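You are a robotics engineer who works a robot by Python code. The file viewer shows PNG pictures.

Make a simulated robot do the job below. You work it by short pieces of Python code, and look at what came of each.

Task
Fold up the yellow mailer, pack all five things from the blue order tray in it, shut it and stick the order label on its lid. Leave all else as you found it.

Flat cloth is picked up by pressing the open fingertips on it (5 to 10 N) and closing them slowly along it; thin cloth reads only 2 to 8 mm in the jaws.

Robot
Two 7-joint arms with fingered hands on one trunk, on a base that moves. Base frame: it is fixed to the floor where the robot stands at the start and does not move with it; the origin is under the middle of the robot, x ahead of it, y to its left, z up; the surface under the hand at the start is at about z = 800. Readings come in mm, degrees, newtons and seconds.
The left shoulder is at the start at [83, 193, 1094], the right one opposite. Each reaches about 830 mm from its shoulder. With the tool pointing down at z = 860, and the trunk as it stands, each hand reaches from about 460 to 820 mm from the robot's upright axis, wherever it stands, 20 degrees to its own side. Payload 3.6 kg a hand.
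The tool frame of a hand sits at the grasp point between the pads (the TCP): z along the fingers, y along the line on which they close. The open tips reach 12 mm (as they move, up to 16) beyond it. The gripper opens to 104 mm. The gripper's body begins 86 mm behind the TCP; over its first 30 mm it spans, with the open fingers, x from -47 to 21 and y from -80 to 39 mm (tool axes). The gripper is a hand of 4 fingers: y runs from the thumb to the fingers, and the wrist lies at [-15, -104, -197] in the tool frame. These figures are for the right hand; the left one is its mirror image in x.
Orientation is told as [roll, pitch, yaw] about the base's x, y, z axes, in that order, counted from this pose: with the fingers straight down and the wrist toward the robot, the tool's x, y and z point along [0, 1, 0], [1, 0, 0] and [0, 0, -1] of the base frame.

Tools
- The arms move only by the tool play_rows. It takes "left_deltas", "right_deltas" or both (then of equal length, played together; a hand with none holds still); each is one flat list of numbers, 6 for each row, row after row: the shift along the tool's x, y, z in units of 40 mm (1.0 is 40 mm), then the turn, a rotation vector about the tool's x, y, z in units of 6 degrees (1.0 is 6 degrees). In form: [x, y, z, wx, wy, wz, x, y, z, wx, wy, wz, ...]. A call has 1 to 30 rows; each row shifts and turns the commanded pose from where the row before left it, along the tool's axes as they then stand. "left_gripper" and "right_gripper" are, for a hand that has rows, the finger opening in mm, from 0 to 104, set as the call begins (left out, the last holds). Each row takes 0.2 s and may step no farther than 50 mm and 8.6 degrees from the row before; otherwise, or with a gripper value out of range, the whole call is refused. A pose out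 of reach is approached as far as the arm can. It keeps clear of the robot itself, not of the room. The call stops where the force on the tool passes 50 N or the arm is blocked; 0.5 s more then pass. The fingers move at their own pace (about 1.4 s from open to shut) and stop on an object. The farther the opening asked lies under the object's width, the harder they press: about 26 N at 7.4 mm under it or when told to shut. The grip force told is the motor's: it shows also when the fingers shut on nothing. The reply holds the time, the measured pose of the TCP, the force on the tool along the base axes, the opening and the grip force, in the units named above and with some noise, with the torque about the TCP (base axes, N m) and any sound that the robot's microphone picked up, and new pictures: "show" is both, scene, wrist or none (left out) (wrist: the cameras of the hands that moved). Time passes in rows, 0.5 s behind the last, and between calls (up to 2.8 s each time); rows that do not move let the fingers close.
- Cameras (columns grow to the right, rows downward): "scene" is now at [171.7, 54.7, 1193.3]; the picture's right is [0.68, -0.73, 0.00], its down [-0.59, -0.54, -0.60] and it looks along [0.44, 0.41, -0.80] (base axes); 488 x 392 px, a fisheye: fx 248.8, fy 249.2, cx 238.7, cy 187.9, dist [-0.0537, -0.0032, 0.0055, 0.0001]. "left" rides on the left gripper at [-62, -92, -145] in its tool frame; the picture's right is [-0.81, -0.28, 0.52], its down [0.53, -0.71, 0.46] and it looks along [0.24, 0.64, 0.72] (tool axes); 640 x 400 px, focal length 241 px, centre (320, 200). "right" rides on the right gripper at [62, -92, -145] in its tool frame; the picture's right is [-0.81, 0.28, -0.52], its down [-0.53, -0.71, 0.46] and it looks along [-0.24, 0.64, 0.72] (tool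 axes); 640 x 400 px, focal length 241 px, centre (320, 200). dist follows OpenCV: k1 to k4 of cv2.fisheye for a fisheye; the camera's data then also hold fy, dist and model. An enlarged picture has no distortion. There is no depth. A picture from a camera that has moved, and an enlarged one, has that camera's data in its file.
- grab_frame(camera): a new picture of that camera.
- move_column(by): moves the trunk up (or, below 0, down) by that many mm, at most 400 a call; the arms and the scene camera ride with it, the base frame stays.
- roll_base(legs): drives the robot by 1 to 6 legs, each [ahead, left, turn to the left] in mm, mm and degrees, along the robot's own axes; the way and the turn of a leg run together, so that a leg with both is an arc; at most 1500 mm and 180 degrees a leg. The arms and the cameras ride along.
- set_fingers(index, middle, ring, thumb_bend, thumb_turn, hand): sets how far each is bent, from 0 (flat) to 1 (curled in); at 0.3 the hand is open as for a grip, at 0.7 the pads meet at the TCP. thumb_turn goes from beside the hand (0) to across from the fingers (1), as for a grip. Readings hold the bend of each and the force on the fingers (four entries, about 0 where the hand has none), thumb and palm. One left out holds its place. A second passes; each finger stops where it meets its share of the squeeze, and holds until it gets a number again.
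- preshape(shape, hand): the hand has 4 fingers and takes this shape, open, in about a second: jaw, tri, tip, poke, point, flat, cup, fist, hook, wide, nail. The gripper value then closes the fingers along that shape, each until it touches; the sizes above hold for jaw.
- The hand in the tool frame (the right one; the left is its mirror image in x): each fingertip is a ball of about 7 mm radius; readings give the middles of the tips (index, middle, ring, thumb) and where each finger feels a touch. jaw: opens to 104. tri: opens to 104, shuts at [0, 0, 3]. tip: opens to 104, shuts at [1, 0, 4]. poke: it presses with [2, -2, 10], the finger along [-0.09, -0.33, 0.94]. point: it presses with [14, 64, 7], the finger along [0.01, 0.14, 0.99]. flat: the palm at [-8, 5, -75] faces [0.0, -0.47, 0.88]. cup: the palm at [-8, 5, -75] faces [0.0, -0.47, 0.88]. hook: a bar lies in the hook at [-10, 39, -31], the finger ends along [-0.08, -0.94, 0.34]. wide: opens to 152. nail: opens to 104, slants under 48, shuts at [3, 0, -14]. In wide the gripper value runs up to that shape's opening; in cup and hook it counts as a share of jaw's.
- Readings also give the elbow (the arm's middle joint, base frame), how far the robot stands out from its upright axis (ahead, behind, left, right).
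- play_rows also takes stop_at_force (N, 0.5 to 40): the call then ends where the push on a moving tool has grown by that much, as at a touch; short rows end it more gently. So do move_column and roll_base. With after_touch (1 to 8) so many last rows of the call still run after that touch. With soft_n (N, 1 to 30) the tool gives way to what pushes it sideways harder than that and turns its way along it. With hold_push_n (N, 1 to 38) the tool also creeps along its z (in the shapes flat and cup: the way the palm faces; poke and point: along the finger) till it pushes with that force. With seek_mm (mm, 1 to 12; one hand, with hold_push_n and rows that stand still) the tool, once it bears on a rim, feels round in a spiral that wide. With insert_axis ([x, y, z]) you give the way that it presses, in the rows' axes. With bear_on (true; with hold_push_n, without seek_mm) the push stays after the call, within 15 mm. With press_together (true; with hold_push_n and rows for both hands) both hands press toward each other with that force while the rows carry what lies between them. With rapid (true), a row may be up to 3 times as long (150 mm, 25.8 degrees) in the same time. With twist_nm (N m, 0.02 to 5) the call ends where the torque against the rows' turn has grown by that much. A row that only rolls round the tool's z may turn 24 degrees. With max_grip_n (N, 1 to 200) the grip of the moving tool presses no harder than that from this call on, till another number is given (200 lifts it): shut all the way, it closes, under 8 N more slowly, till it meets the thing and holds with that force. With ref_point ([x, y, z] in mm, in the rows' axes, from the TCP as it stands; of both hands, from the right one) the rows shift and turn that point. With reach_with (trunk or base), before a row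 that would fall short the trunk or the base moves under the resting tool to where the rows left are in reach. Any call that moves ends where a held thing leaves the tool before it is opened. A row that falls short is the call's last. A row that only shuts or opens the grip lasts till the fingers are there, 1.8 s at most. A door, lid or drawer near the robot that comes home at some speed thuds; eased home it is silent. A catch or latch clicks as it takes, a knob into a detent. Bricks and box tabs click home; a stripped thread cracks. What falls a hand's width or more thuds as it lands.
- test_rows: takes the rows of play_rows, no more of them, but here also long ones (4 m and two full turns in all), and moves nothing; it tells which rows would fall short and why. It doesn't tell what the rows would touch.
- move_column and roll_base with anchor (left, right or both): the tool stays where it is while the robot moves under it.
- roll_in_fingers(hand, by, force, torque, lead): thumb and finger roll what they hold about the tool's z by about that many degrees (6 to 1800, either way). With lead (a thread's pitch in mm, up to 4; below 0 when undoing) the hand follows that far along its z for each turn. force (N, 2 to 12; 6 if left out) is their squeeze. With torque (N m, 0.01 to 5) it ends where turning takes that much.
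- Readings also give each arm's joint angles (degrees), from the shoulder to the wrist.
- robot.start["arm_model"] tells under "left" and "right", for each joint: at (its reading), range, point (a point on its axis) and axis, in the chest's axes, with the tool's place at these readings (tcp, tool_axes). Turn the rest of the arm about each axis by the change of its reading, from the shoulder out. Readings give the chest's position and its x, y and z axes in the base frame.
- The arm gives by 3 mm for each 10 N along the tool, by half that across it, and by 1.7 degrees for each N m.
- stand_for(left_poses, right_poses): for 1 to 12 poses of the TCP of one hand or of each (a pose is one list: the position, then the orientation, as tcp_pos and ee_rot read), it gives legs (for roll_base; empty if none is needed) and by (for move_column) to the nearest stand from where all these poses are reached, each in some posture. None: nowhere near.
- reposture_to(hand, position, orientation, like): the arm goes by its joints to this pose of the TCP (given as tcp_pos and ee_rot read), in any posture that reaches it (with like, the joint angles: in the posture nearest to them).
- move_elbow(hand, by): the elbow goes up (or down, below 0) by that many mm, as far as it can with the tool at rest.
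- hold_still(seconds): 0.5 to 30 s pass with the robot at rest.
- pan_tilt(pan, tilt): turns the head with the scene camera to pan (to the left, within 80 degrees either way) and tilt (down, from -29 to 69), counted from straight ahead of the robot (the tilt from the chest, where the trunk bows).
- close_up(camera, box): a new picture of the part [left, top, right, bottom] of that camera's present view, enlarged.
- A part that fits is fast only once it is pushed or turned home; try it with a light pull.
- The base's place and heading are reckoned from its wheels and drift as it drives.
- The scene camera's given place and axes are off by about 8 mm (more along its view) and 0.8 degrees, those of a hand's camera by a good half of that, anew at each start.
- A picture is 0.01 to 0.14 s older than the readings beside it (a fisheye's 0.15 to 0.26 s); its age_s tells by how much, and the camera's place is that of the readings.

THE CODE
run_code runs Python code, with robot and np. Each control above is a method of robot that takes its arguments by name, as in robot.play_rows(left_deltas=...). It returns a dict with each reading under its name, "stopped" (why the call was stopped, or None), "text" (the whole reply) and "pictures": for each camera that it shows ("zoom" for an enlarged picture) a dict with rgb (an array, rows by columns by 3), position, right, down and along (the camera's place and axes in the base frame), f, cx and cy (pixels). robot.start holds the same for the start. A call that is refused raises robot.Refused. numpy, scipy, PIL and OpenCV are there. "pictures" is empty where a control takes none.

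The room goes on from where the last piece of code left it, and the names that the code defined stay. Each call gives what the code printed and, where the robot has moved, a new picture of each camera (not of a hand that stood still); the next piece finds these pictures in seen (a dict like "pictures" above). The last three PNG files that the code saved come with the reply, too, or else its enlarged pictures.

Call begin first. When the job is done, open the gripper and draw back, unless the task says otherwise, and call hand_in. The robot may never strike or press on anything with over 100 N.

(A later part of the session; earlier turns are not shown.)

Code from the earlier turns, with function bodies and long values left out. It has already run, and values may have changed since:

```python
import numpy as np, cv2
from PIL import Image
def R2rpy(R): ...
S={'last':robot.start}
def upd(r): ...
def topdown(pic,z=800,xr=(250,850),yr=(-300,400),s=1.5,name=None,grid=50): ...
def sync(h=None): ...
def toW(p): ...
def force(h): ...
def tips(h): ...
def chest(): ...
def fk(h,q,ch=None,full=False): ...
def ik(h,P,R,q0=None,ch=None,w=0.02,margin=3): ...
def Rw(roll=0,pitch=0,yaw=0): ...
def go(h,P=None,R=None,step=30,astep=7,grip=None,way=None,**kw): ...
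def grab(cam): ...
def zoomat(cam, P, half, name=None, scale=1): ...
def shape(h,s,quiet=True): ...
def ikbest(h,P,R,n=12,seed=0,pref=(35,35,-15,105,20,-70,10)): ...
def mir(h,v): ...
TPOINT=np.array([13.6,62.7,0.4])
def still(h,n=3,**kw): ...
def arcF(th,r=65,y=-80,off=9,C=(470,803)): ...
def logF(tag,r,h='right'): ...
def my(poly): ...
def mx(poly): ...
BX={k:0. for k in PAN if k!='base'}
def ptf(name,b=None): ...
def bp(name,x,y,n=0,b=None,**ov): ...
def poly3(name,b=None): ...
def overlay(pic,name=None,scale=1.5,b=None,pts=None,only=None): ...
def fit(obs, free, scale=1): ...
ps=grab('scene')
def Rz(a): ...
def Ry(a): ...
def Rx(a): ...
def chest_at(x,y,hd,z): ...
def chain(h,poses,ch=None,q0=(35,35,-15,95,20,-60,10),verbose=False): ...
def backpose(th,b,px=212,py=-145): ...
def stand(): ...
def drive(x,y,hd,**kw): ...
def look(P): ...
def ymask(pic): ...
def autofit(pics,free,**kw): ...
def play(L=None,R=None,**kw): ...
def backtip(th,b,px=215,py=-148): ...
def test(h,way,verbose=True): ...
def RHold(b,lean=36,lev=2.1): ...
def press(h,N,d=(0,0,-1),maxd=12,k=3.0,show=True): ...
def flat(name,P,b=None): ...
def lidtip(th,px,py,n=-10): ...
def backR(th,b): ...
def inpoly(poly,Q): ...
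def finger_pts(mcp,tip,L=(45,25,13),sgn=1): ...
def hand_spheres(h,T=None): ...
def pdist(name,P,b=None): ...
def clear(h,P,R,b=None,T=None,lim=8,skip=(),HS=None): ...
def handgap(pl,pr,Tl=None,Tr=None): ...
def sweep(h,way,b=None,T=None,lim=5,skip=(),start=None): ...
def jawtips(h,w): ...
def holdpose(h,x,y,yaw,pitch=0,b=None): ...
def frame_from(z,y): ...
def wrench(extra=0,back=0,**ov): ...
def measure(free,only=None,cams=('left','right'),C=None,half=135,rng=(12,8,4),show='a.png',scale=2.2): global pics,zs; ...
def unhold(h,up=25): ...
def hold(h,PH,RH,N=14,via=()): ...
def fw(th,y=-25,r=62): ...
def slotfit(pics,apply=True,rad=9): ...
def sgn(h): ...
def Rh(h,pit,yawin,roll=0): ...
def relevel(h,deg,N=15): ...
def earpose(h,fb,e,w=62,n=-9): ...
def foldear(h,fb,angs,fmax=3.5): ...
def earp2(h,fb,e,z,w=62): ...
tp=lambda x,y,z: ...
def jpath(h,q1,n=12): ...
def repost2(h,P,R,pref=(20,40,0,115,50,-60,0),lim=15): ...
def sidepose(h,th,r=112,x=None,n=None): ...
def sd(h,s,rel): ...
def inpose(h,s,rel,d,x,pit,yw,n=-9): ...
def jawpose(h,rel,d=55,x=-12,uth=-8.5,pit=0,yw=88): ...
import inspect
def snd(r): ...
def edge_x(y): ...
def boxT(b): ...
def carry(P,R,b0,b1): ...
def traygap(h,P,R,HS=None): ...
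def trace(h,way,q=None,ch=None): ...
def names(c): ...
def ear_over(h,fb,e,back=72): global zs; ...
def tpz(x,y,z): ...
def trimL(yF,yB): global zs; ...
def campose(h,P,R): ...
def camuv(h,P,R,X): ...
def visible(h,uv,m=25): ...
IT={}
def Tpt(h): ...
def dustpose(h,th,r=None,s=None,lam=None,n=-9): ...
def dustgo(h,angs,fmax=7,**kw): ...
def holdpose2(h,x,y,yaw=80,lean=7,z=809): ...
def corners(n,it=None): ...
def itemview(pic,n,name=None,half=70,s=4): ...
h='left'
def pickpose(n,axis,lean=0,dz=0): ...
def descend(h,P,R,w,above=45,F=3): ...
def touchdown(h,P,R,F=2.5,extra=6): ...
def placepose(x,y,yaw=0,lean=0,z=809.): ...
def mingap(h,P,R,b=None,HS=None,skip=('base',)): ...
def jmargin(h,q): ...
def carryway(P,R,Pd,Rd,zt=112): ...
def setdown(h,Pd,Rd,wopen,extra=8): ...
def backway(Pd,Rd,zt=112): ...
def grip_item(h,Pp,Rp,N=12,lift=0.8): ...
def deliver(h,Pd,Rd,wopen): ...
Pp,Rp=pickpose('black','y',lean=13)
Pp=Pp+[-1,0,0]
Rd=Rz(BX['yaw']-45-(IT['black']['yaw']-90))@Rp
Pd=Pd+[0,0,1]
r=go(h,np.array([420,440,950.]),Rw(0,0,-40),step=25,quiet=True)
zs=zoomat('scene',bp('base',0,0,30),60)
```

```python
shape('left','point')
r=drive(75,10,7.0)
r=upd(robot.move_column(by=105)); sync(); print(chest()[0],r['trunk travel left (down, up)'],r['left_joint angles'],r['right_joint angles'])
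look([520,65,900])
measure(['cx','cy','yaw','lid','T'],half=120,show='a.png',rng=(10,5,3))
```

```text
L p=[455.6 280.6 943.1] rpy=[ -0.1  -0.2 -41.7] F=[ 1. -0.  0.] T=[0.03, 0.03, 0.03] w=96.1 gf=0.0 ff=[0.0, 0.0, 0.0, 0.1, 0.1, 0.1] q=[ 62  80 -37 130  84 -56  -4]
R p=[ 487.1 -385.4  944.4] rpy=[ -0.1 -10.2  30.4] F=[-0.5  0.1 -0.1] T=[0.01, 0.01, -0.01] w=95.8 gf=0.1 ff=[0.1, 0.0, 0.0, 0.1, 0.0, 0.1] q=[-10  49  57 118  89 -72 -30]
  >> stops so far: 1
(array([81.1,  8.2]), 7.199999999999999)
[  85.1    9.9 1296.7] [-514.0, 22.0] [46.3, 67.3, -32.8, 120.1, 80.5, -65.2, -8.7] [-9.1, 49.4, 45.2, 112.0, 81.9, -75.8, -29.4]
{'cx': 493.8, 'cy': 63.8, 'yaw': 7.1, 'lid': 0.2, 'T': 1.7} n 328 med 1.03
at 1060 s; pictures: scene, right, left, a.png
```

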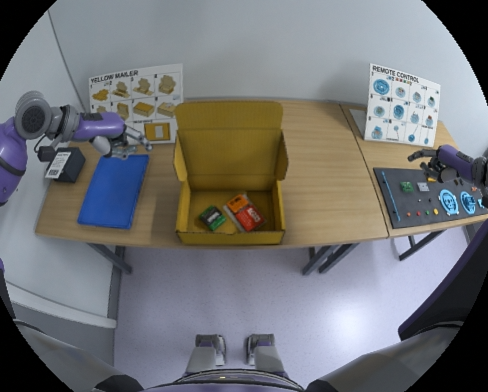

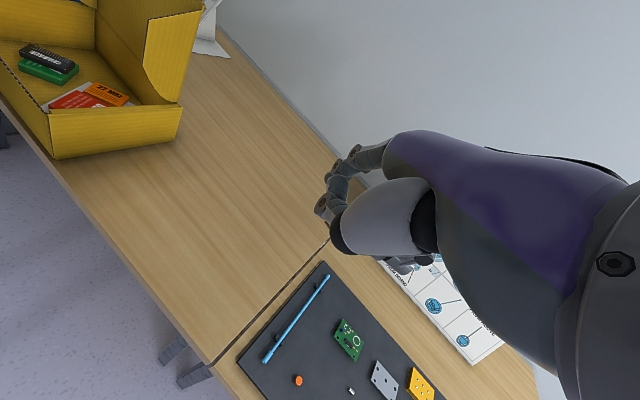

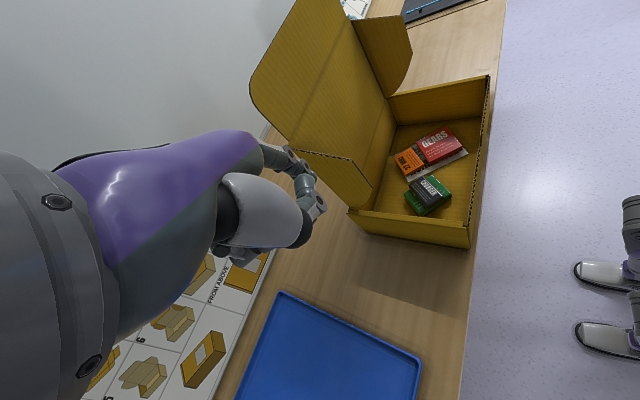

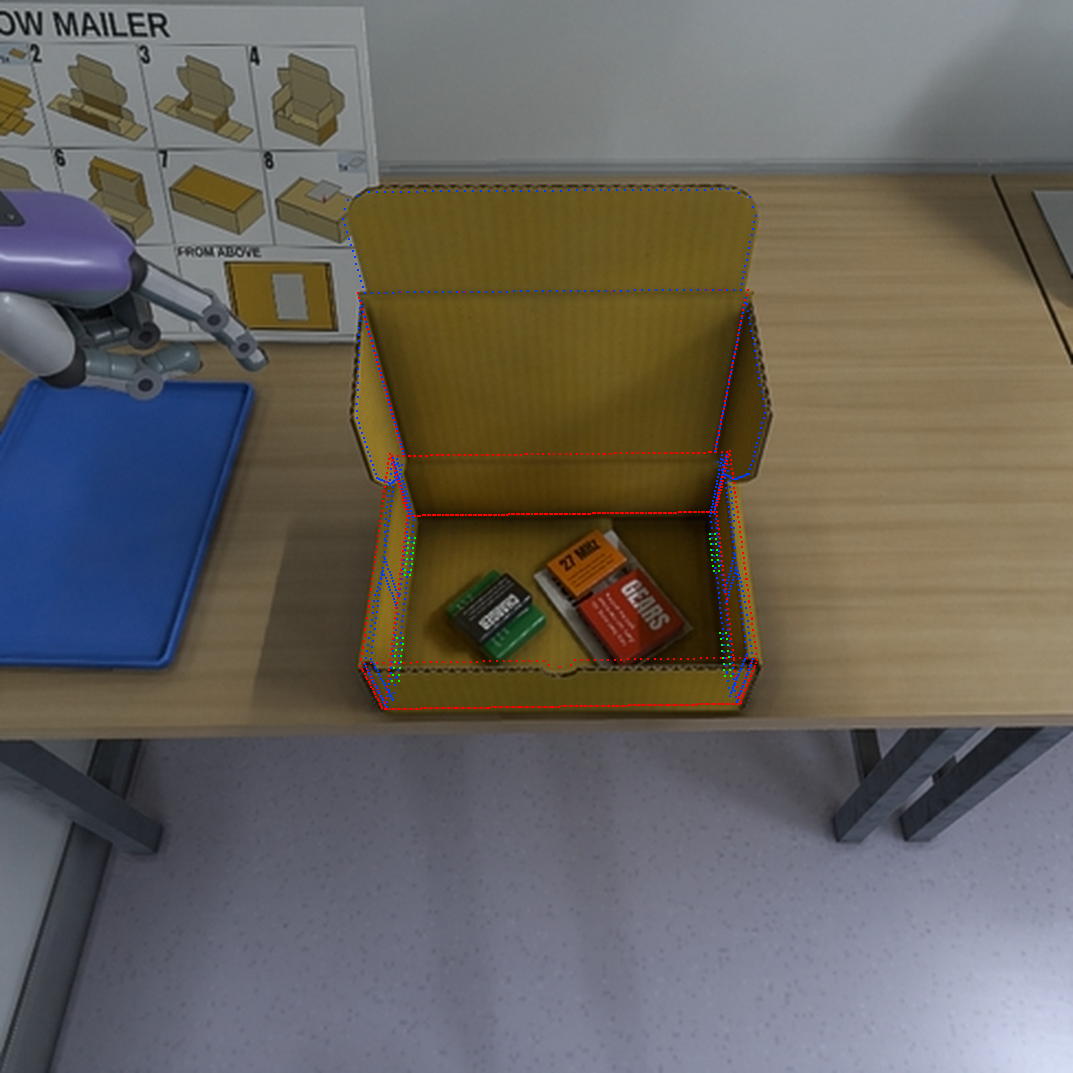

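```python
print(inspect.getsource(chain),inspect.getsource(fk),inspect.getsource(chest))
ch=chest_at(43.2,164.6,7.2,1190)
for q in ([62,80,-37,130,84,-56,-4],[64.6,56.1,-36.1,112.4,84.8,-72.3,-28.6],[15,68,17,130,82,-70,-10]):
    print(np.round(np.array(chain('left',np.array(q,float),ch))) if True else '')
print('now',toW(S['last']['left_elbow']),np.round(np.array(chain('left',np.array(S['last']['left_joint angles']),chest()))))
upd(robot.pan_tilt(pan=55,tilt=45)); ps=grab('scene'); Image.fromarray(ps['rgb']).resize((976,784),Image.LANCZOS).save('a.png')
topdown(ps,z=0,xr=(-500,1200),yr=(200,1300),s=0.6,name='b.png',grid=100)
```

```text
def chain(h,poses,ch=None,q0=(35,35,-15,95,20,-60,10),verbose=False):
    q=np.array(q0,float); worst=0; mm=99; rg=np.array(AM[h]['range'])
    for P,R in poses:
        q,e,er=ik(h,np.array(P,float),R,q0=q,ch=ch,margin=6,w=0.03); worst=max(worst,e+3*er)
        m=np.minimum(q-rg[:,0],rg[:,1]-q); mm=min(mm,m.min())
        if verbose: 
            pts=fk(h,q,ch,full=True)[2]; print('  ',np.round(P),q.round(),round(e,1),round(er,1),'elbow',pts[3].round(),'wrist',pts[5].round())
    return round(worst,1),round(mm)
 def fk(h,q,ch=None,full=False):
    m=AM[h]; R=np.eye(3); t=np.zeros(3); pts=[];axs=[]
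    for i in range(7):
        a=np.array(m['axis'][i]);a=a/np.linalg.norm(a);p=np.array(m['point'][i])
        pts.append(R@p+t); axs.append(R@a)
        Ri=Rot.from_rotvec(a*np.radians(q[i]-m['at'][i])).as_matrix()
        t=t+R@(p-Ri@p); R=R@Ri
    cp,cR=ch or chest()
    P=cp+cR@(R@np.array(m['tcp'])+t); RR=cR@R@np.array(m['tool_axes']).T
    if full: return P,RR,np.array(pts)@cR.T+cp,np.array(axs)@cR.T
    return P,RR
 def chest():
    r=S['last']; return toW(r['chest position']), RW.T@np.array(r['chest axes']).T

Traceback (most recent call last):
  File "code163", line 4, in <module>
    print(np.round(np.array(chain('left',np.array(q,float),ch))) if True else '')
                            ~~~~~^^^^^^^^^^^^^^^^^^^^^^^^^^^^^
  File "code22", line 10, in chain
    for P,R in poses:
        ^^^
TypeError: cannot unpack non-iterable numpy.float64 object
at 1060 s; pictures: none, as the robot has not moved
```

```python
ch=chest_at(43.2,164.6,7.2,1190)
for q in ([62,80,-37,130,84,-56,-4],[64.6,56.1,-36.1,112.4,84.8,-72.3,-28.6],[15,68,17,130,82,-70,-10]):
    P_,R_,pts,_=fk('left',np.array(q,float),ch,full=True); print(np.round(P_),'elbow',np.round(pts[3]),np.round(pts[4]),'wrist',np.round(pts[5]))
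print('now',toW(S['last']['left_elbow']),np.round(fk('left',np.array(S['last']['left_joint angles']),full=True)[2][3]))
upd(robot.pan_tilt(pan=60,tilt=50)); ps=grab('scene'); Image.fromarray(ps['rgb']).resize((976,784),Image.LANCZOS).save('a.png')
topdown(ps,z=0,xr=(-500,1200),yr=(200,1300),s=0.6,name='b.png',grid=100)
```

```text
[425. 438. 966.] elbow [ 105.  673. 1138.] [ 195.  638. 1143.] wrist [ 347.  517. 1160.]
[479. 400. 925.] elbow [ 187.  628. 1050.] [ 278.  601. 1066.] wrist [ 435.  498. 1121.]
[397. 490. 956.] elbow [  53.  655. 1069.] [ 146.  642. 1091.] wrist [ 314.  562. 1151.]
now [ 133.7  495.9 1195.5] [ 137.  496. 1195.]
at 1061 s; pictures: scene, a.png, b.png
```

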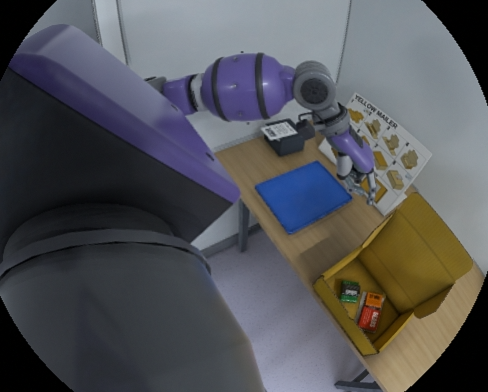

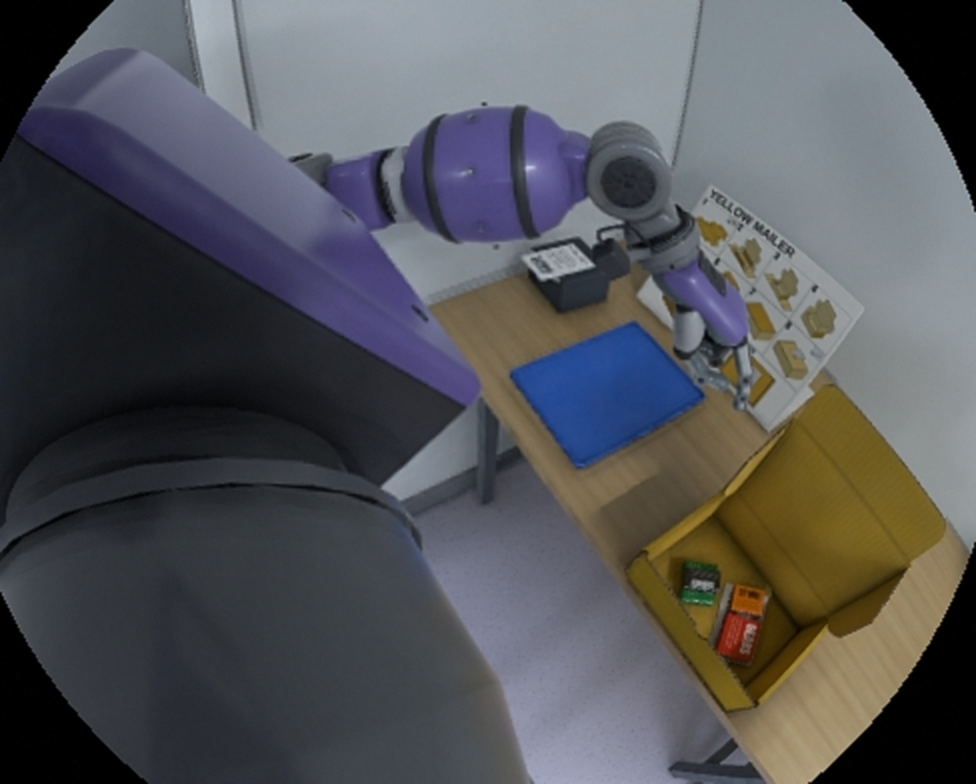

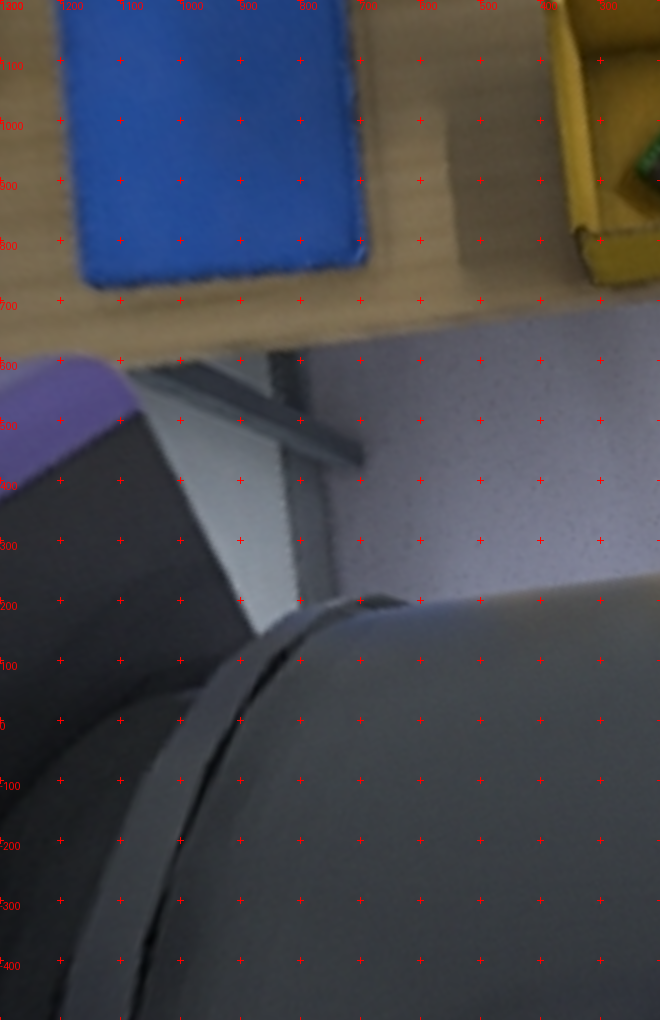

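```python
_play_prev=play
def play(L=None,R=None,**kw):
    r=_play_prev(L,R,**kw)
    if r.get('stopped') and 'as much as was asked' not in r['stopped']: print('!!! STOP:',r['stopped'])
    if 'fall' in r['text'] or 'fell short' in r['text']: print('!!!',[l for l in r['text'].split('\n') if 'short' in l])
    if r.get('heard'): print('   heard:',r['heard'])
    return r
def wallgap(p): return 712+0.12*(p[0]-105)-p[1]
look([520,65,900])
def fingerR(az,el,roll):
    # finger along azimuth az (box frame, 0 = toward the lid, + = to the left), elevation el; roll 0: the hand hangs below/behind the finger
    z=np.array([np.cos(np.radians(el))*np.cos(np.radians(az)),np.cos(np.radians(el))*np.sin(np.radians(az)),np.sin(np.radians(el))])
    y0=np.array([-np.sin(np.radians(el))*np.cos(np.radians(az)),-np.sin(np.radians(el))*np.sin(np.radians(az)),np.cos(np.radians(el))])
    return Rz(BX['yaw'])@frame_from(z,y0)@Rz(roll)
def gaps(h,P,R,b,HS,skiptags=('idx3',)):
    A,tags=HS; W=np.array(P)+A[:,:3]@R.T; m=np.array([t not in skiptags for t in tags]); best=(99,'')
    for k in ('F','sL','sR','dL','dR','T','lid','B'):
        d=np.where(m,pdist(k,W,b)-A[:,3],99); i=d.argmin()
        if d[i]<best[0]: best=(round(float(d[i])),k+'/'+tags[i])
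    d=np.hypot(np.maximum(0,edge_x(W[:,1])-W[:,0]),np.maximum(W[:,2]-801,0))-A[:,3]
    if d.min()<best[0]: best=(round(float(d.min())),'table/'+tags[d.argmin()])
    return best
HSr=hand_spheres('right',Tpt('right')); HSl=hand_spheres('left',Tpt('left'))
b112=dict(BX); b112['T']=112; tipS=bp('lid',318.5-23,0,8.5); out=[]
for az in (10,25,40,55):
  for el in (5,15,25):
    for roll in (-60,-30,0,30,60,90):
        R=fingerR(az,el,roll); P=tipS-R@mir('right',TPOINT); g=gaps('right',P,R,b112,HSr)
        if g[0]<3: continue
        q,e,er=ikbest('right',P,R,n=3,pref=(10,30,10,100,100,-40,-60))
        if e<1: out.append((jmargin('right',q),az,el,roll,g,np.round(q),np.round(flat('base',P+R@[-15,-104,-197]))))
for o in sorted(out,key=lambda a:-a[0])[:16]: print(o)
```

```text
at 1063 s; pictures: scene
```

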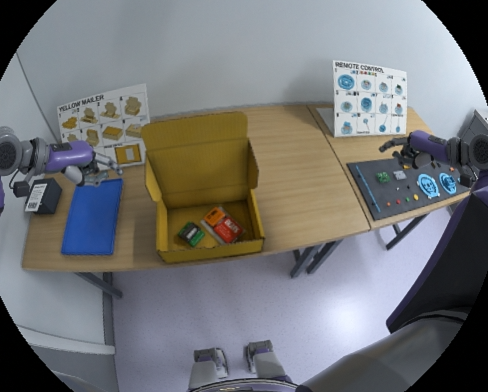

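```python
look([520,65,900])
for az in (10,35,55):
  for el in (-5,10,25):
    for roll in (-120,-90,-60,-30,0,30,60,90):
        R=fingerR(az,el,roll); P=tipS-R@mir('right',TPOINT); g=gaps('right',P,R,b112,HSr)
        if g[0]<-6: continue
        q,e,er=ikbest('right',P,R,n=3,pref=(10,30,10,100,100,-40,-60))
        print(az,el,roll,g,round(e),jmargin('right',q),np.round(q),np.round(flat('base',P+R@[-15,-104,-197])))
```

```text
10 -5 60 (-5, 'T/idx1') 0 5 [ 12. -18. -34.  71.  55.  64. -10.] [-153.   92.  123.]
35 -5 60 (-4, 'T/idx1') 0 25 [  8.   2. -38.  90.  62.  40.  -3.] [-171.  -12.  123.]
35 25 90 (-5, 'T/th2') 0 20 [ 15.  -3. -44.  76.  58.  57.  42.] [-160.   41.  105.]
55 -5 60 (0, 'T/idx1') 0 4 [ -1. -19.   0.  95. 115. -33. -69.] [-152.  -94.  123.]
55 25 90 (-6, 'T/th2') 0 4 [ -0. -19.  -7.  87. 148. -34. -62.] [-160.  -41.  105.]
at 1064 s; pictures: scene
```

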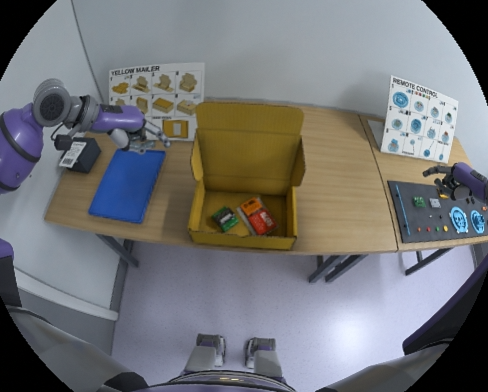

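```python
r=upd(robot.set_fingers(hand='right',index=0.08)); r=upd(robot.hold_still(seconds=0.6)); print(r['right_fingertips'],r['right_bend'])
TS_=np.array(r['right_fingertips']); HSs=hand_spheres('right',TS_); print(finger_pts((7,29,-73),TS_[0]))
fd=TS_[0]-np.array([7,29,-73]); ang=np.degrees(np.arctan2(fd[1],fd[2])); print(ang)
b112['T']=110; out=[]
for az in (15,30,45):
  for el in (0,8,16,24):
    for roll in (-90,-60,-30,0,30,60,90):
        R=fingerR(az,el,roll)@Rx(ang); P=tipS-R@TS_[0]; g=gaps('right',P,R,b112,HSs)
        if g[0]<1: continue
        q,e,er=ikbest('right',P,R,n=3,pref=(10,20,-10,100,80,0,-30))
        if e<1: out.append((jmargin('right',q),az,el,roll,g,np.round(q),np.round(flat('base',P+R@[-15,-104,-197]))))
for o in sorted(out,key=lambda a:-a[0])[:16]: print(o)
```

```text
[[9.9, 87.5, -13.6], [-9.6, -6.7, -56.5], [-25.5, -9.7, -62.6], [17.8, 30.8, -27.4]] [0.09, 1.0, 1.0, 0.99, 0.87]
[array([  7.,  29., -73.]), array([  8.6,  60.7, -40.8]), array([  9.4,  78.3, -22.9]), array([  9.9,  87.5, -13.6])]
44.56263613247927
(50, 30, 16, 30, (9, 'T/idx1'), array([ 18.,  28., -46.,  94.,  48.,  23.,   5.]), array([-135., -140.,  122.]))
(47, 30, 16, 0, (7, 'T/idx1'), array([ 15.,  27., -41.,  97.,  53.,  20., -31.]), array([-134., -148.,  133.]))
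(40, 15, 16, 60, (7, 'T/idx1'), array([ 13.,  17., -45.,  93.,  61.,  31.,   8.]), array([-165.,  -70.,  116.]))
(37, 15, 16, 30, (7, 'T/idx1'), array([  9.,  14., -38.,  95.,  60.,  25., -23.]), array([-164.,  -82.,  122.]))
(37, 15, 24, 90, (1, 'F/flange'), array([ 19.,  14., -52.,  82.,  48.,  46.,  52.]), array([-154.,  -53.,   83.]))
(36, 15, 24, 0, (5, 'F/flange'), array([ 11.,  13., -37.,  88.,  47.,  35., -39.]), array([-152.,  -86.,   99.]))
(32, 15, 16, 0, (6, 'T/idx1'), array([  4.,   9., -29.,  99.,  55.,  19., -52.]), array([-165.,  -89.,  133.]))
(31, 15, 24, -30, (9, 'F/cam'), array([  6.,   8., -29.,  92.,  41.,  31., -67.]), array([-157.,  -88.,  111.]))
(27, 45, 16, 60, (8, 'lid/idx2'), array([  9.,   4.,  -7.,  87., 116., -48., -52.]), array([ -99., -179.,  116.]))
(25, 15, 16, -30, (5, 'T/idx1'), array([ -0.,   2., -21., 102.,  43.,  15., -75.]), array([-168.,  -91.,  146.]))
(16, 30, 16, 60, (9, 'T/idx1'), array([  2.,  -7.,  -4.,  93., 113., -37., -61.]), array([-139., -129.,  116.]))
at 1066 s; pictures: scene, right
```

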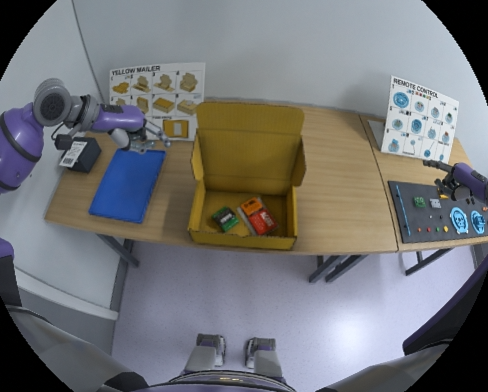

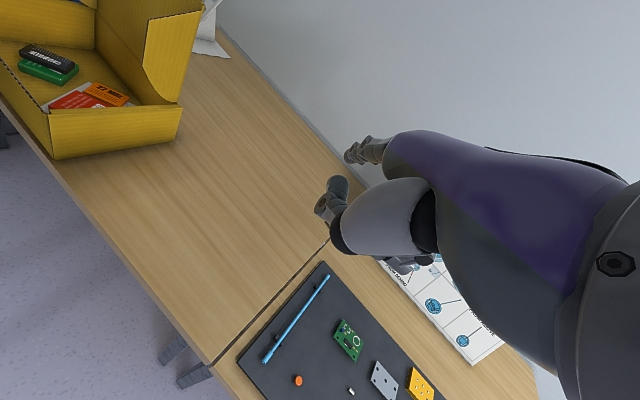

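```python
def Spose(d=23,n=8.5,y=0,lam=None,az=27,el=16,roll=20):
    R=fingerR(az,el,roll)@Rx(ang); ov={} if lam is None else {'lid':lam}
    return bp('lid',318.5-d,y,n,**ov)-R@TS_[0],R
PS,RS=Spose(); print(gaps('right',PS,RS,b112,HSs),ikbest('right',PS,RS,n=3,pref=(15,27,-41,97,53,20,-10)))
def tuckpose(T,pit,yw,r=58,y=0,roll=0,lam=None,n=-8.7):
    R=Rh('left',pit,yw,roll); ov={'T':T}
    if lam is not None: ov['lid']=lam
    return bp('T',318.5+r,y,n,**ov)-R@mir('left',TPOINT),R
for T in (0,30,60,90,110):
    b=dict(BX); b['T']=T; out=[]
    for pit in (0,-15,-30,-45):
        for yw in (40,55,70,85,100):
            P,R=tuckpose(T,pit,yw); g=gaps('left',P,R,b,HSl); q,e,er=ik('left',P,R,q0=np.array([70,50,-25,90,90,-85,-50.]))
            if e<1 and g[0]>-3: out.append((jmargin('left',q),pit,yw,g,handgap((P,R),(PS,RS),Tl=Tpt('left'),Tr=TS_)[0],np.round(q).astype(int).tolist()))
    print('T',T)
    for o in sorted(out,key=lambda a:-a[0])[:9]: print('   ',o)
```

```text
(8, 'T/idx1') (array([ 14.4,  24.6, -41.5,  95.6,  51.5,  21.4, -12.3]), np.float64(0.0001563972831087756), np.float64(0.00011991626129756023))
T 0
    (42, -15, 70, (0, 'T/idx2'), 70, [60, 33, -34, 97, 81, -73, -30])
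    (33, -15, 55, (-1, 'T/idx2'), 70, [52, 33, -30, 111, 64, -72, -9])
    (29, 0, 70, (1, 'T/idx2'), 70, [71, 29, -41, 94, 76, -86, -22])
    (28, 0, 55, (1, 'T/idx2'), 70, [66, 30, -39, 105, 65, -87, -3])
    (25, 0, 85, (1, 'T/idx2'), 70, [76, 25, -42, 80, 83, -90, -42])
    (22, 0, 40, (1, 'T/idx2'), 70, [62, 27, -37, 113, 51, -93, 15])
    (22, -15, 40, (-2, 'T/idx2'), 70, [46, 27, -27, 122, 43, -80, 8])
    (21, -30, 100, (2, 'T/idx2'), 70, [70, 17, -29, 51, 101, -94, -79])
    (20, -15, 100, (1, 'T/idx2'), 70, [75, 19, -36, 59, 94, -95, -70])
T 30
    (39, -15, 70, (3, 'T/th3'), 66, [55, 36, -33, 105, 80, -72, -27])
    (34, -15, 85, (-1, 'T/th2'), 66, [62, 31, -35, 90, 92, -81, -47])
    (29, 0, 70, (8, 'T/idx2'), 66, [68, 32, -40, 102, 76, -86, -18])
    (27, 0, 55, (8, 'T/idx2'), 66, [63, 32, -38, 112, 64, -88, 1])
    (26, -15, 55, (6, 'T/idx2'), 66, [48, 35, -28, 118, 62, -73, -6])
    (25, 0, 85, (8, 'T/idx2'), 66, [72, 28, -42, 89, 84, -90, -37])
    (24, -30, 100, (3, 'T/th2'), 66, [64, 21, -29, 65, 103, -91, -74])
    (22, -15, 100, (8, 'T/idx2'), 66, [70, 23, -36, 72, 96, -93, -64])
    (19, 0, 40, (7, 'T/idx2'), 66, [59, 28, -36, 121, 51, -96, 18])
T 60
    (37, -15, 85, (7, 'T/th2'), 55, [58, 34, -35, 96, 91, -78, -45])
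    (35, -30, 70, (-1, 'T/th3'), 55, [38, 38, -25, 109, 88, -58, -41])
    (33, -15, 70, (9, 'T/th2'), 55, [50, 38, -32, 111, 79, -70, -25])
    (30, 0, 70, (12, 'T/idx2'), 55, [63, 34, -40, 108, 74, -85, -16])
    (27, 0, 85, (12, 'T/idx2'), 55, [68, 31, -42, 96, 83, -88, -35])
    (26, 0, 55, (12, 'T/idx2'), 55, [58, 33, -37, 118, 62, -88, 3])
    (26, -30, 100, (1, 'T/th2'), 55, [58, 24, -29, 73, 104, -89, -72])
    (25, -15, 100, (12, 'T/idx2'), 55, [65, 26, -37, 79, 96, -90, -62])
    (21, -15, 55, (11, 'T/idx2'), 55, [42, 35, -27, 123, 59, -72, -6])
T 90
    (44, -30, 85, (-2, 'T/th1'), 34, [44, 32, -27, 93, 100, -71, -61])
    (40, -15, 85, (13, 'T/idx2'), 34, [53, 35, -35, 98, 90, -75, -47])
    (35, -30, 70, (4, 'T/mid2'), 34, [33, 38, -25, 109, 88, -55, -45])
    (32, 0, 70, (14, 'T/idx2'), 34, [58, 35, -40, 111, 72, -83, -16])
    (32, -15, 70, (13, 'T/idx2'), 34, [45, 39, -32, 112, 77, -67, -27])
    (29, 0, 85, (14, 'T/idx2'), 34, [64, 32, -42, 99, 81, -86, -35])
    (28, -30, 100, (-2, 'T/th1'), 34, [54, 25, -30, 74, 104, -87, -75])
    (27, -15, 100, (13, 'T/idx2'), 34, [61, 28, -37, 82, 96, -88, -64])
    (24, 0, 55, (14, 'T/idx2'), 34, [53, 34, -37, 120, 59, -86, 2])
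T 110
    (41, -15, 85, (8, 'T/ring1'), 18, [52, 35, -36, 96, 89, -74, -49])
    (37, -30, 70, (-1, 'T/ring1'), 18, [32, 37, -25, 107, 88, -54, -48])
    (34, 0, 70, (12, 'T/idx2'), 18, [56, 35, -40, 110, 70, -81, -18])
    (33, -15, 70, (12, 'T/idx2'), 18, [43, 39, -33, 111, 76, -65, -30])
    (31, 0, 85, (12, 'T/idx2'), 18, [61, 32, -43, 98, 80, -84, -37])
    (28, -15, 100, (3, 'T/ring1'), 18, [59, 27, -37, 80, 95, -87, -66])
    (25, 0, 55, (12, 'T/idx2'), 18, [50, 34, -37, 119, 56, -84, 0])
    (25, 0, 100, (12, 'T/idx2'), 18, [67, 27, -45, 86, 86, -90, -55])
    (24, -30, 55, (6, 'T/ring1'), 18, [19, 31, -18, 120, 63, -51, -28])
at 1066 s; pictures: none, as the robot has not moved
```

```python
M=Rz(BX['yaw']); h='right'
Pw=PS+M@[-110,-150,10]
print(Pw,gaps(h,Pw,RS,BX,HSs,skiptags=()))
ok=repost2(h,Pw,RS,pref=(5,40,-41,105,50,21,-10),lim=20)
if ok:
    way=[(PS+M@[-105,-55,-15],RS),(PS+M@[-35,-12,-5],RS)]
    print(sweep(h,way,lim=6),test(h,way+[(PS,RS)])); trace(h,way+[(PS,RS)])
```

```text
[441.6 -93.9 943.8] (52, 'dR/idx3')
target q [ -6.9  54.3 -36.2 110.3  51.3  40.4  -0.4] 0.0
path box [ 441.6 -383.6  935.4] [ 563.8  -93.9 1051.6]
R p=[442.5 -93.2 943.5] rpy=[ 37.4 -57.    7.3] F=[-0.5  0.7  0.6] T=[0.0, 0.01, 0.0] w=43.6 gf=0.0 ff=[0.1, 0.0, 0.0, 0.0, 0.0, 0.0] q=[ -7  54 -36 110  50  40   0]
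  >> stops so far: 1
every row is in reach
True True
[435.   1. 919.] [ -2.  37. -41. 106.  47.  32.  -9.] 0.0 0.0
[499.  52. 929.] [  8.  27. -40. 100.  49.  23. -11.] 0.0 0.0
[532.  68. 934.] [ 14.  24. -41.  95.  49.  21. -11.] 0.0 0.0
at 1069 s; pictures: scene, right
```

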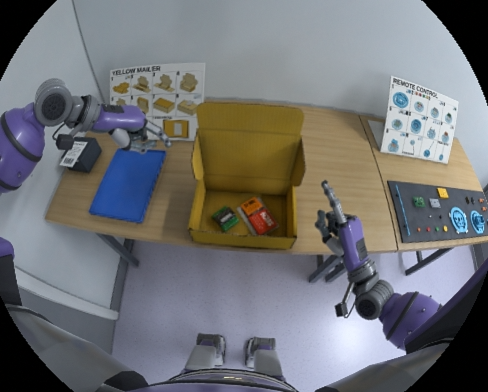

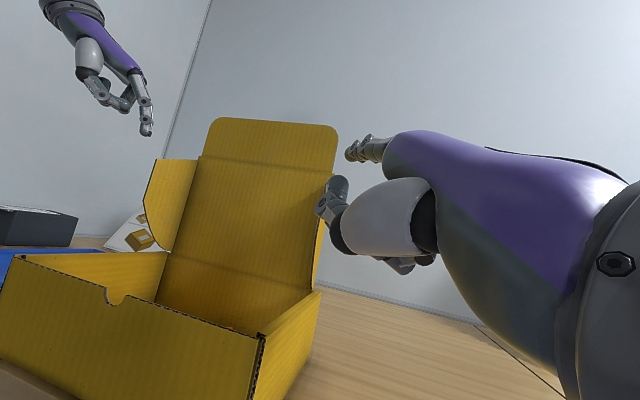

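```python
measure(['cx','cy','yaw','lid','T'],half=120,show=None,rng=(8,5,3))
PS,RS=Spose(n=9.5); h='right'
way=[(PS+M@[-105,-55,-15],RS),(PS+M@[-35,-12,-5],RS)]
r=go(h,way=way,step=20,quiet=True); r=go(h,PS,RS,step=5,quiet=True); logF('S',r,h); print(r['right_joint angles'],flat('lid',tips(h)[0]))
h='left'; Pt,Rt=tuckpose(-14,-10,72)
way=[(np.array([470,280,1140.]),Rt),(Pt+M@[-10,70,45],Rt),(Pt+M@[0,10,35],Rt),(Pt,Rt)]
if sweep(h,way,lim=4) and test(h,way+[tuckpose(t,-10,72) for t in (0,45,90,110)]):
    r=go(h,way=way[:3],step=22,quiet=True); r=go(h,way=way[3:],step=9,quiet=True); logF('push',r,h); print(r['left_joint angles'],flat('T',tips(h)[0]))
zs=zoomat('scene',bp('base',40,0,180),95); overlay(zs,'a.png',2.0,pts=[tips('left')[0],tips('right')[0]])
```

```text
{'cx': 493.9, 'cy': 64.1, 'yaw': 7.4, 'lid': 0.5, 'T': -0.2} n 384 med 1.46
S [ 563.8   71.4 1017.6] [0.0, 0.1, 0.1, 0.0, 0.1, 0.0] None [0.3 0.1 0. ] [0.0, 0.0, 0.0, 0.0, 0.0, 0.1] 
[13.9, 24.4, -41.2, 95.1, 48.9, 21.3, -9.7] [296.8  -1.8  10. ]
   ! [ 581.  141. 1092.] T/th2 3, T/th3 3
   ! [ 581.  139. 1083.] T/th2 -6, T/th3 -6
at 1074 s; pictures: scene, right, a.png
```

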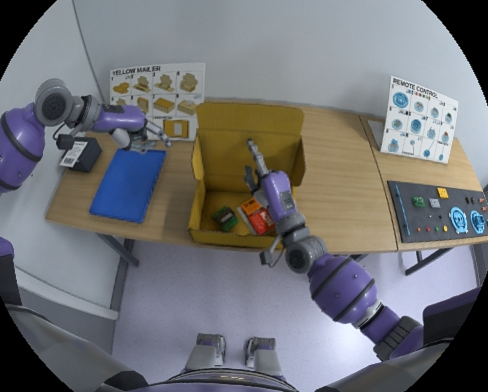

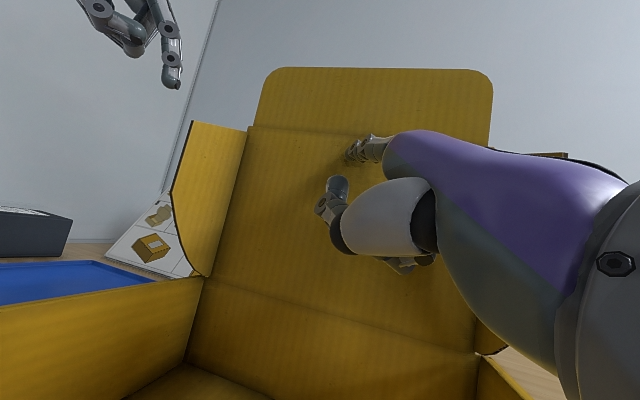

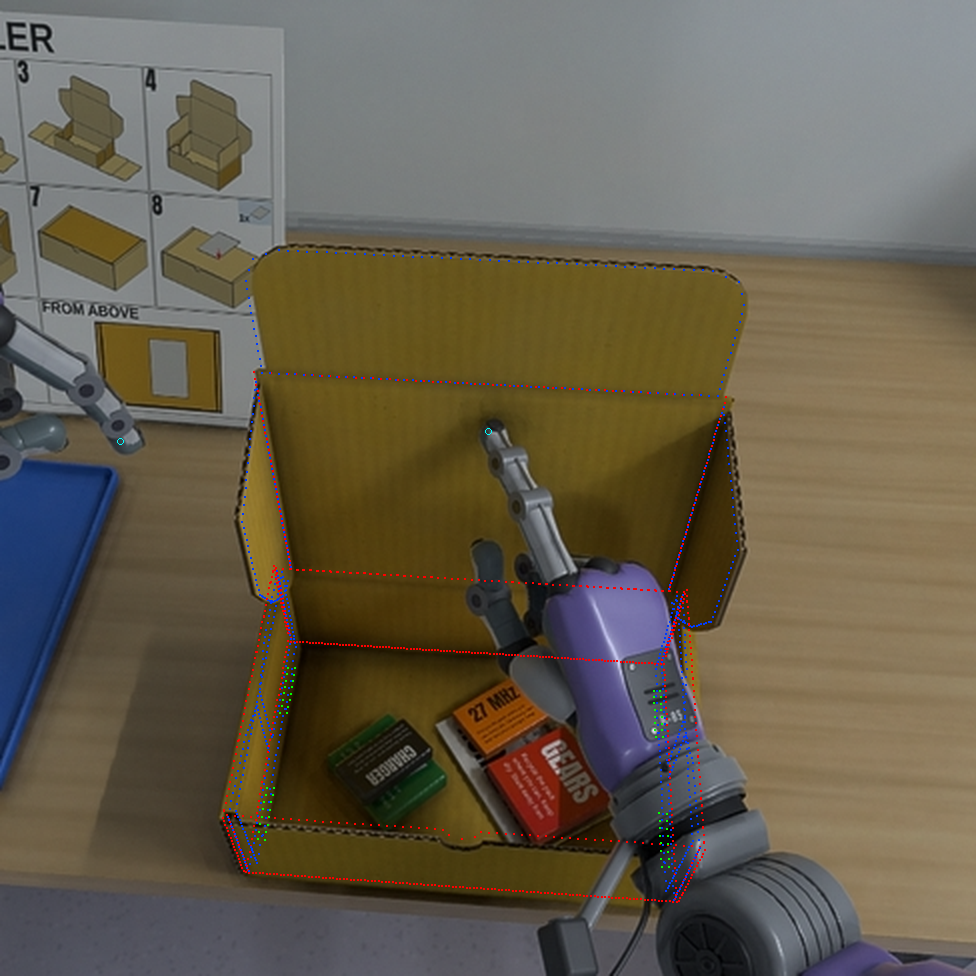

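```python
h='left'
def gapsT(P,R,b): return gaps('left',P,R,b,HSl,skiptags=('idx3','idx2'))
for pit,yw in ((0,60),(0,68),(3,64),(-5,60),(5,70)):
    o=[]
    for T in (-7,0,15,30,60):
        b=dict(BX); b['T']=max(T,0); P,R=tuckpose(T,pit,yw); q,e,er=ik('left',P,R,q0=np.array([70,50,-25,90,90,-85,-50.])); o.append((gapsT(P,R,b),jmargin('left',q)))
    print(pit,yw,o)
def tp2(T,**kw): return tuckpose(T,np.interp(T,[0,60,110],[1,-4,-8]),np.interp(T,[0,60],[64,72]),**kw)
Pt,Rt=tp2(-7)
way=[(np.array([470,280,1140.]),Rt),(Pt+M@[-10,70,45],Rt),(Pt+M@[0,10,35],Rt),(Pt,Rt)]
if sweep(h,way,lim=3) and test(h,way+[tp2(t) for t in (0,45,90,110)]):
    r=go(h,way=way[:3],step=22,quiet=True); r=go(h,way=way[3:],step=7,quiet=True); logF('push',r,h); print(r['left_joint angles'],flat('T',tips(h)[0]))
    zs=zoomat('scene',bp('base',40,0,180),95); overlay(zs,'a.png',2.0,pts=[tips('left')[0],tips('right')[0]])
```

```text
0 60 [((6, 'T/th3'), 29), ((10, 'T/th3'), 29), ((11, 'T/th3'), 28), ((14, 'T/th3'), 28), ((21, 'T/th3'), 29)]
0 68 [((6, 'T/th3'), 29), ((9, 'T/th3'), 29), ((10, 'T/th3'), 29), ((13, 'T/th3'), 29), ((21, 'T/th3'), 30)]
3 64 [((7, 'T/th3'), 27), ((11, 'T/th3'), 27), ((12, 'T/th3'), 26), ((15, 'T/th3'), 26), ((23, 'T/th3'), 27)]
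-5 60 [((4, 'T/th3'), 34), ((9, 'T/th3'), 34), ((9, 'T/th3'), 33), ((11, 'T/th3'), 33), ((19, 'T/th3'), 27)]
5 70 [((8, 'T/th3'), 25), ((10, 'T/th3'), 25), ((13, 'T/th3'), 24), ((16, 'T/th3'), 24), ((24, 'T/th3'), 25)]
every row is in reach
  (resync left by 4.1 mm 0.2 deg)
push [ 587.4   75.8 1095.1] [0.1, 0.1, 0.1, 0.1, 0.1, 0.1] None [0.6 0.  0.5] [0.1, 0.0, 0.0, 0.1, 0.1, 0.1] 
[72.7, 32.1, -46.5, 96.1, 74.7, -81.8, -13.9] [374.3  -0.5 -14.4]
at 1078 s; pictures: scene, left, a.png
```

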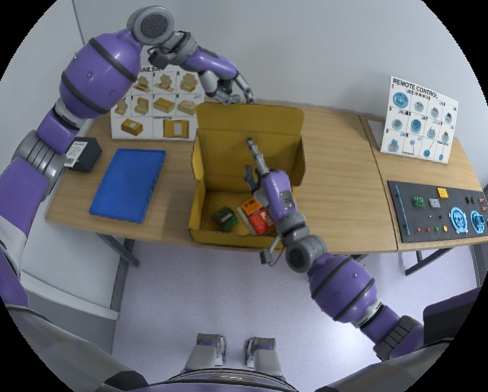

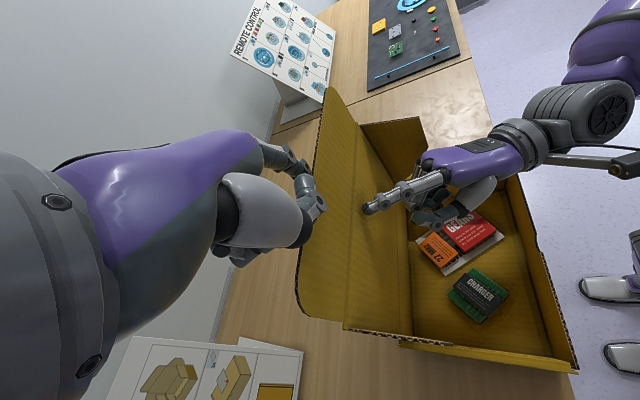

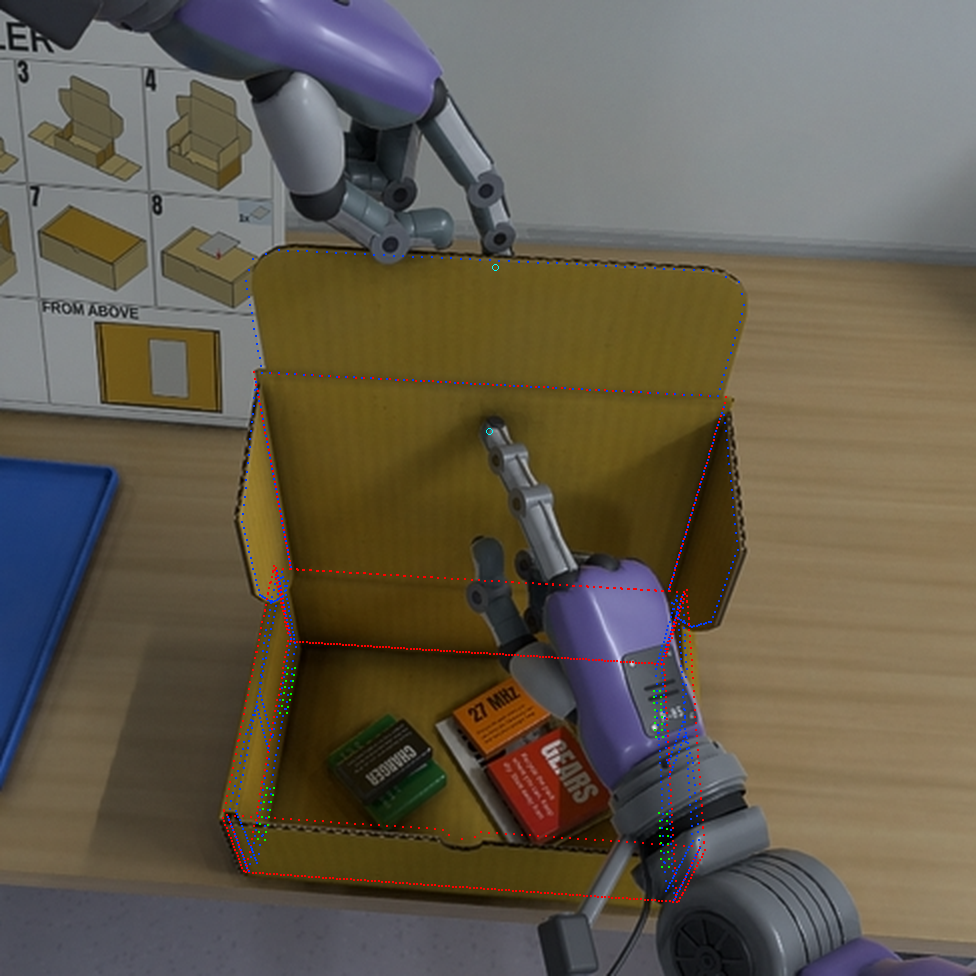

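```python
def tuckgo(angs,fmax=7.5,**kw):
    for t in angs:
        r=go('left',way=[tp2(t,**kw)],step=4,quiet=True); print(t,np.round(flat('base',tips('left')[0])),r['left_finger forces'][0],force('left'),'| S',r['right_finger forces'][0],force('right'),np.round(flat('base',tips('right')[0])))
        if r['stopped'] or max(r['left_finger forces'])>fmax or max(r['right_finger forces'])>12: print('halt'); return False
    return True
ok=tuckgo([2,10,20,32,45])
BX['T']=40
zs=zoomat('scene',bp('base',40,0,180),95); overlay(zs,'a.png',2.0,pts=[tips('left')[0],tips('right')[0]]); overlay(grab('left'),'b.png',1.5)
```

```text
2 [ 87.  -0. 294.] 0.4 [0.7 0.7 0. ] | S 0.8 [-0.4  0.3 -0.4] [ 70.  -2. 215.]
10 [ 80.   1. 294.] 1.4 [ 1.3  0.4 -0.7] | S 2.4 [-3.1 -0.2 -0.7] [ 68.  -0. 215.]
20 [ 68.   1. 293.] 2.0 [ 1.9  1.5 -0.4] | S 2.3 [-2.3  0.9 -1.1] [ 67.   1. 216.]
32 [ 59.   2. 290.] 4.3 [3.9 0.1 0.9] | S 5.4 [-5.2 -0.   0. ] [ 68.   1. 213.]
45 [ 46.   1. 285.] 4.3 [ 4.7 -0.2  1.1] | S 5.5 [-5.6 -0.3 -0.5] [ 67.   2. 209.]
at 1083 s; pictures: scene, right, left, a.png, b.png
```

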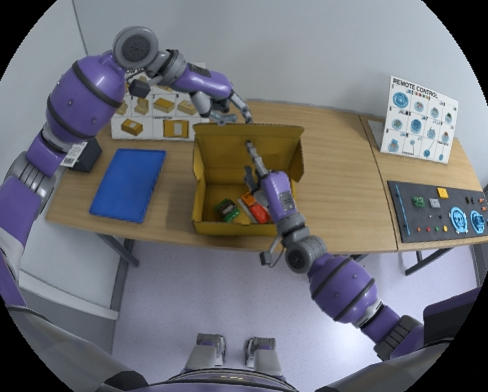

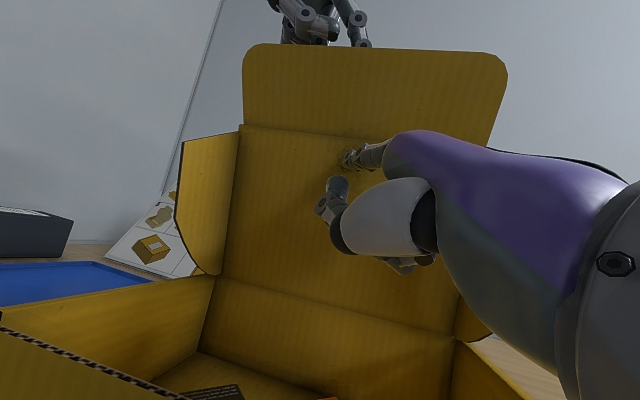

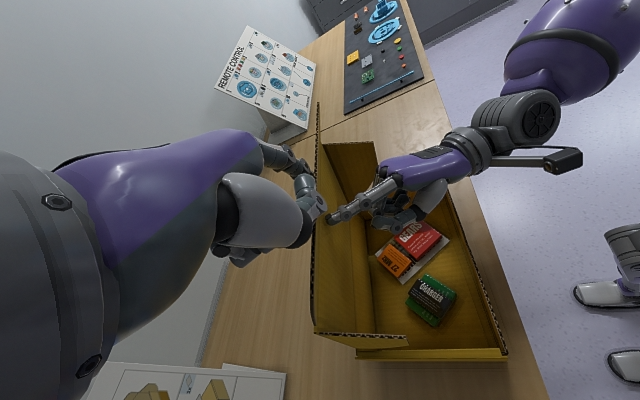

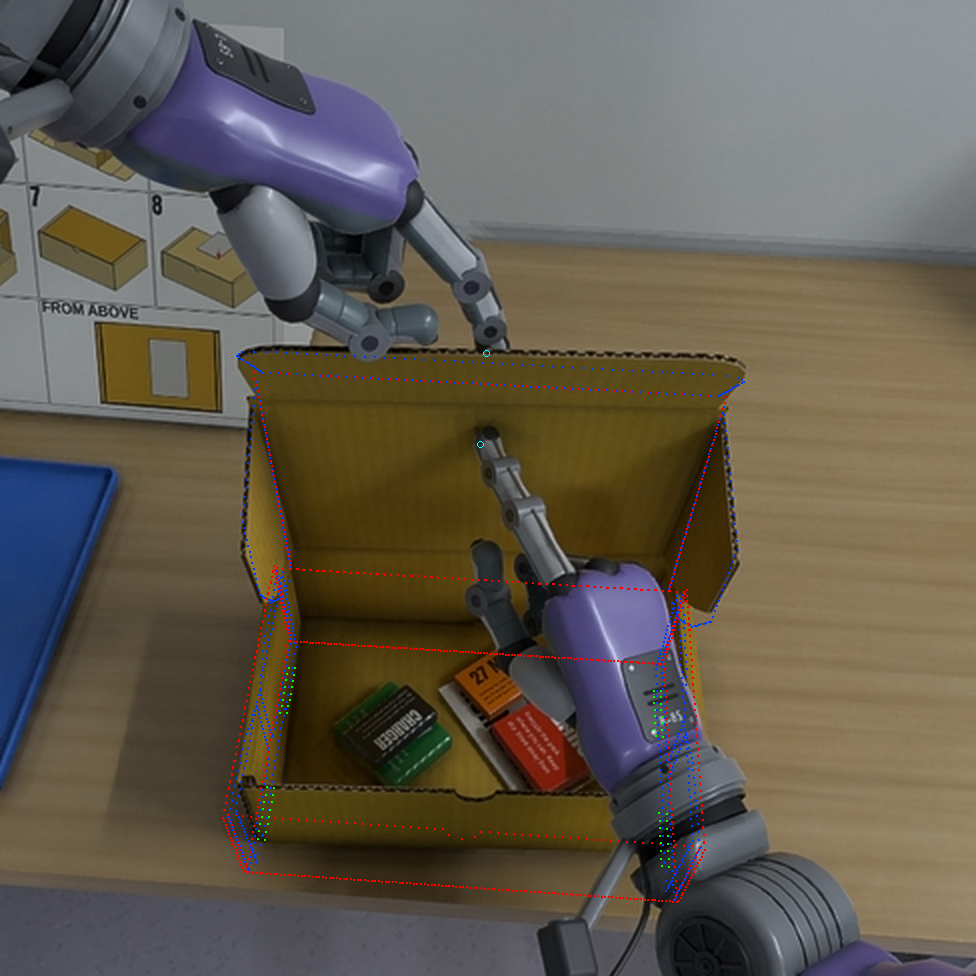

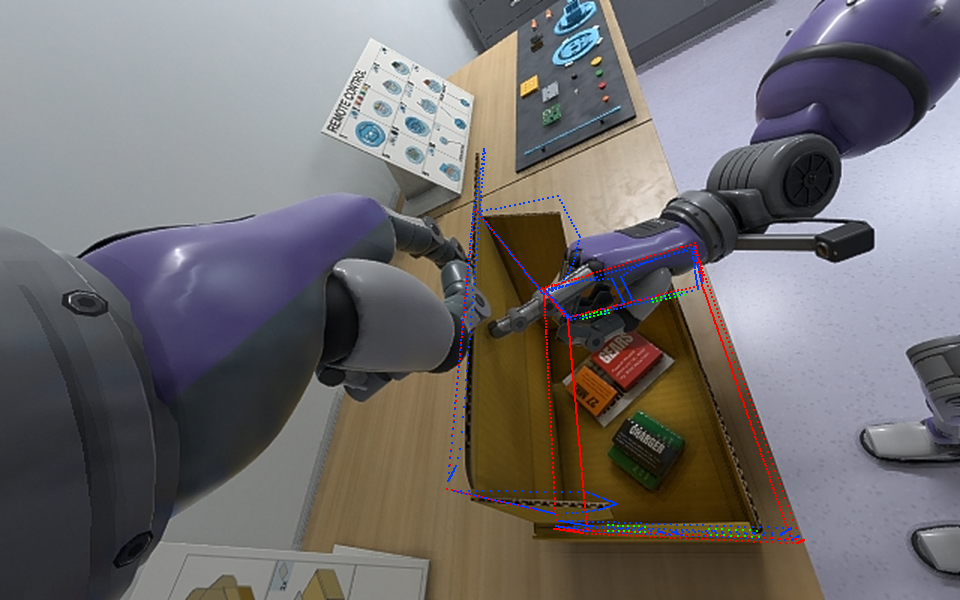

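```python
BX.update(cx=BX['cx']+24,cy=BX['cy']+3,lid=11,T=25)
measure(['cx','cy','yaw','lid','T'],half=100,show='a.png',rng=(12,6,3),scale=2.0); overlay(pics['left'],'b.png',1.5); overlay(pics['right'],'c.png',1.5)
print(flat('lid',tips('right')[0]),flat('T',tips('left')[0]))
```

```text
{'cx': 522.2, 'cy': 68.1, 'yaw': 10.7, 'lid': 14.2, 'T': 17.5} n 288 med 1.2
[297.3  -0.6  10. ] [376.6  -0.7  -6.8]
at 1083 s; pictures: a.png, b.png, c.png
```

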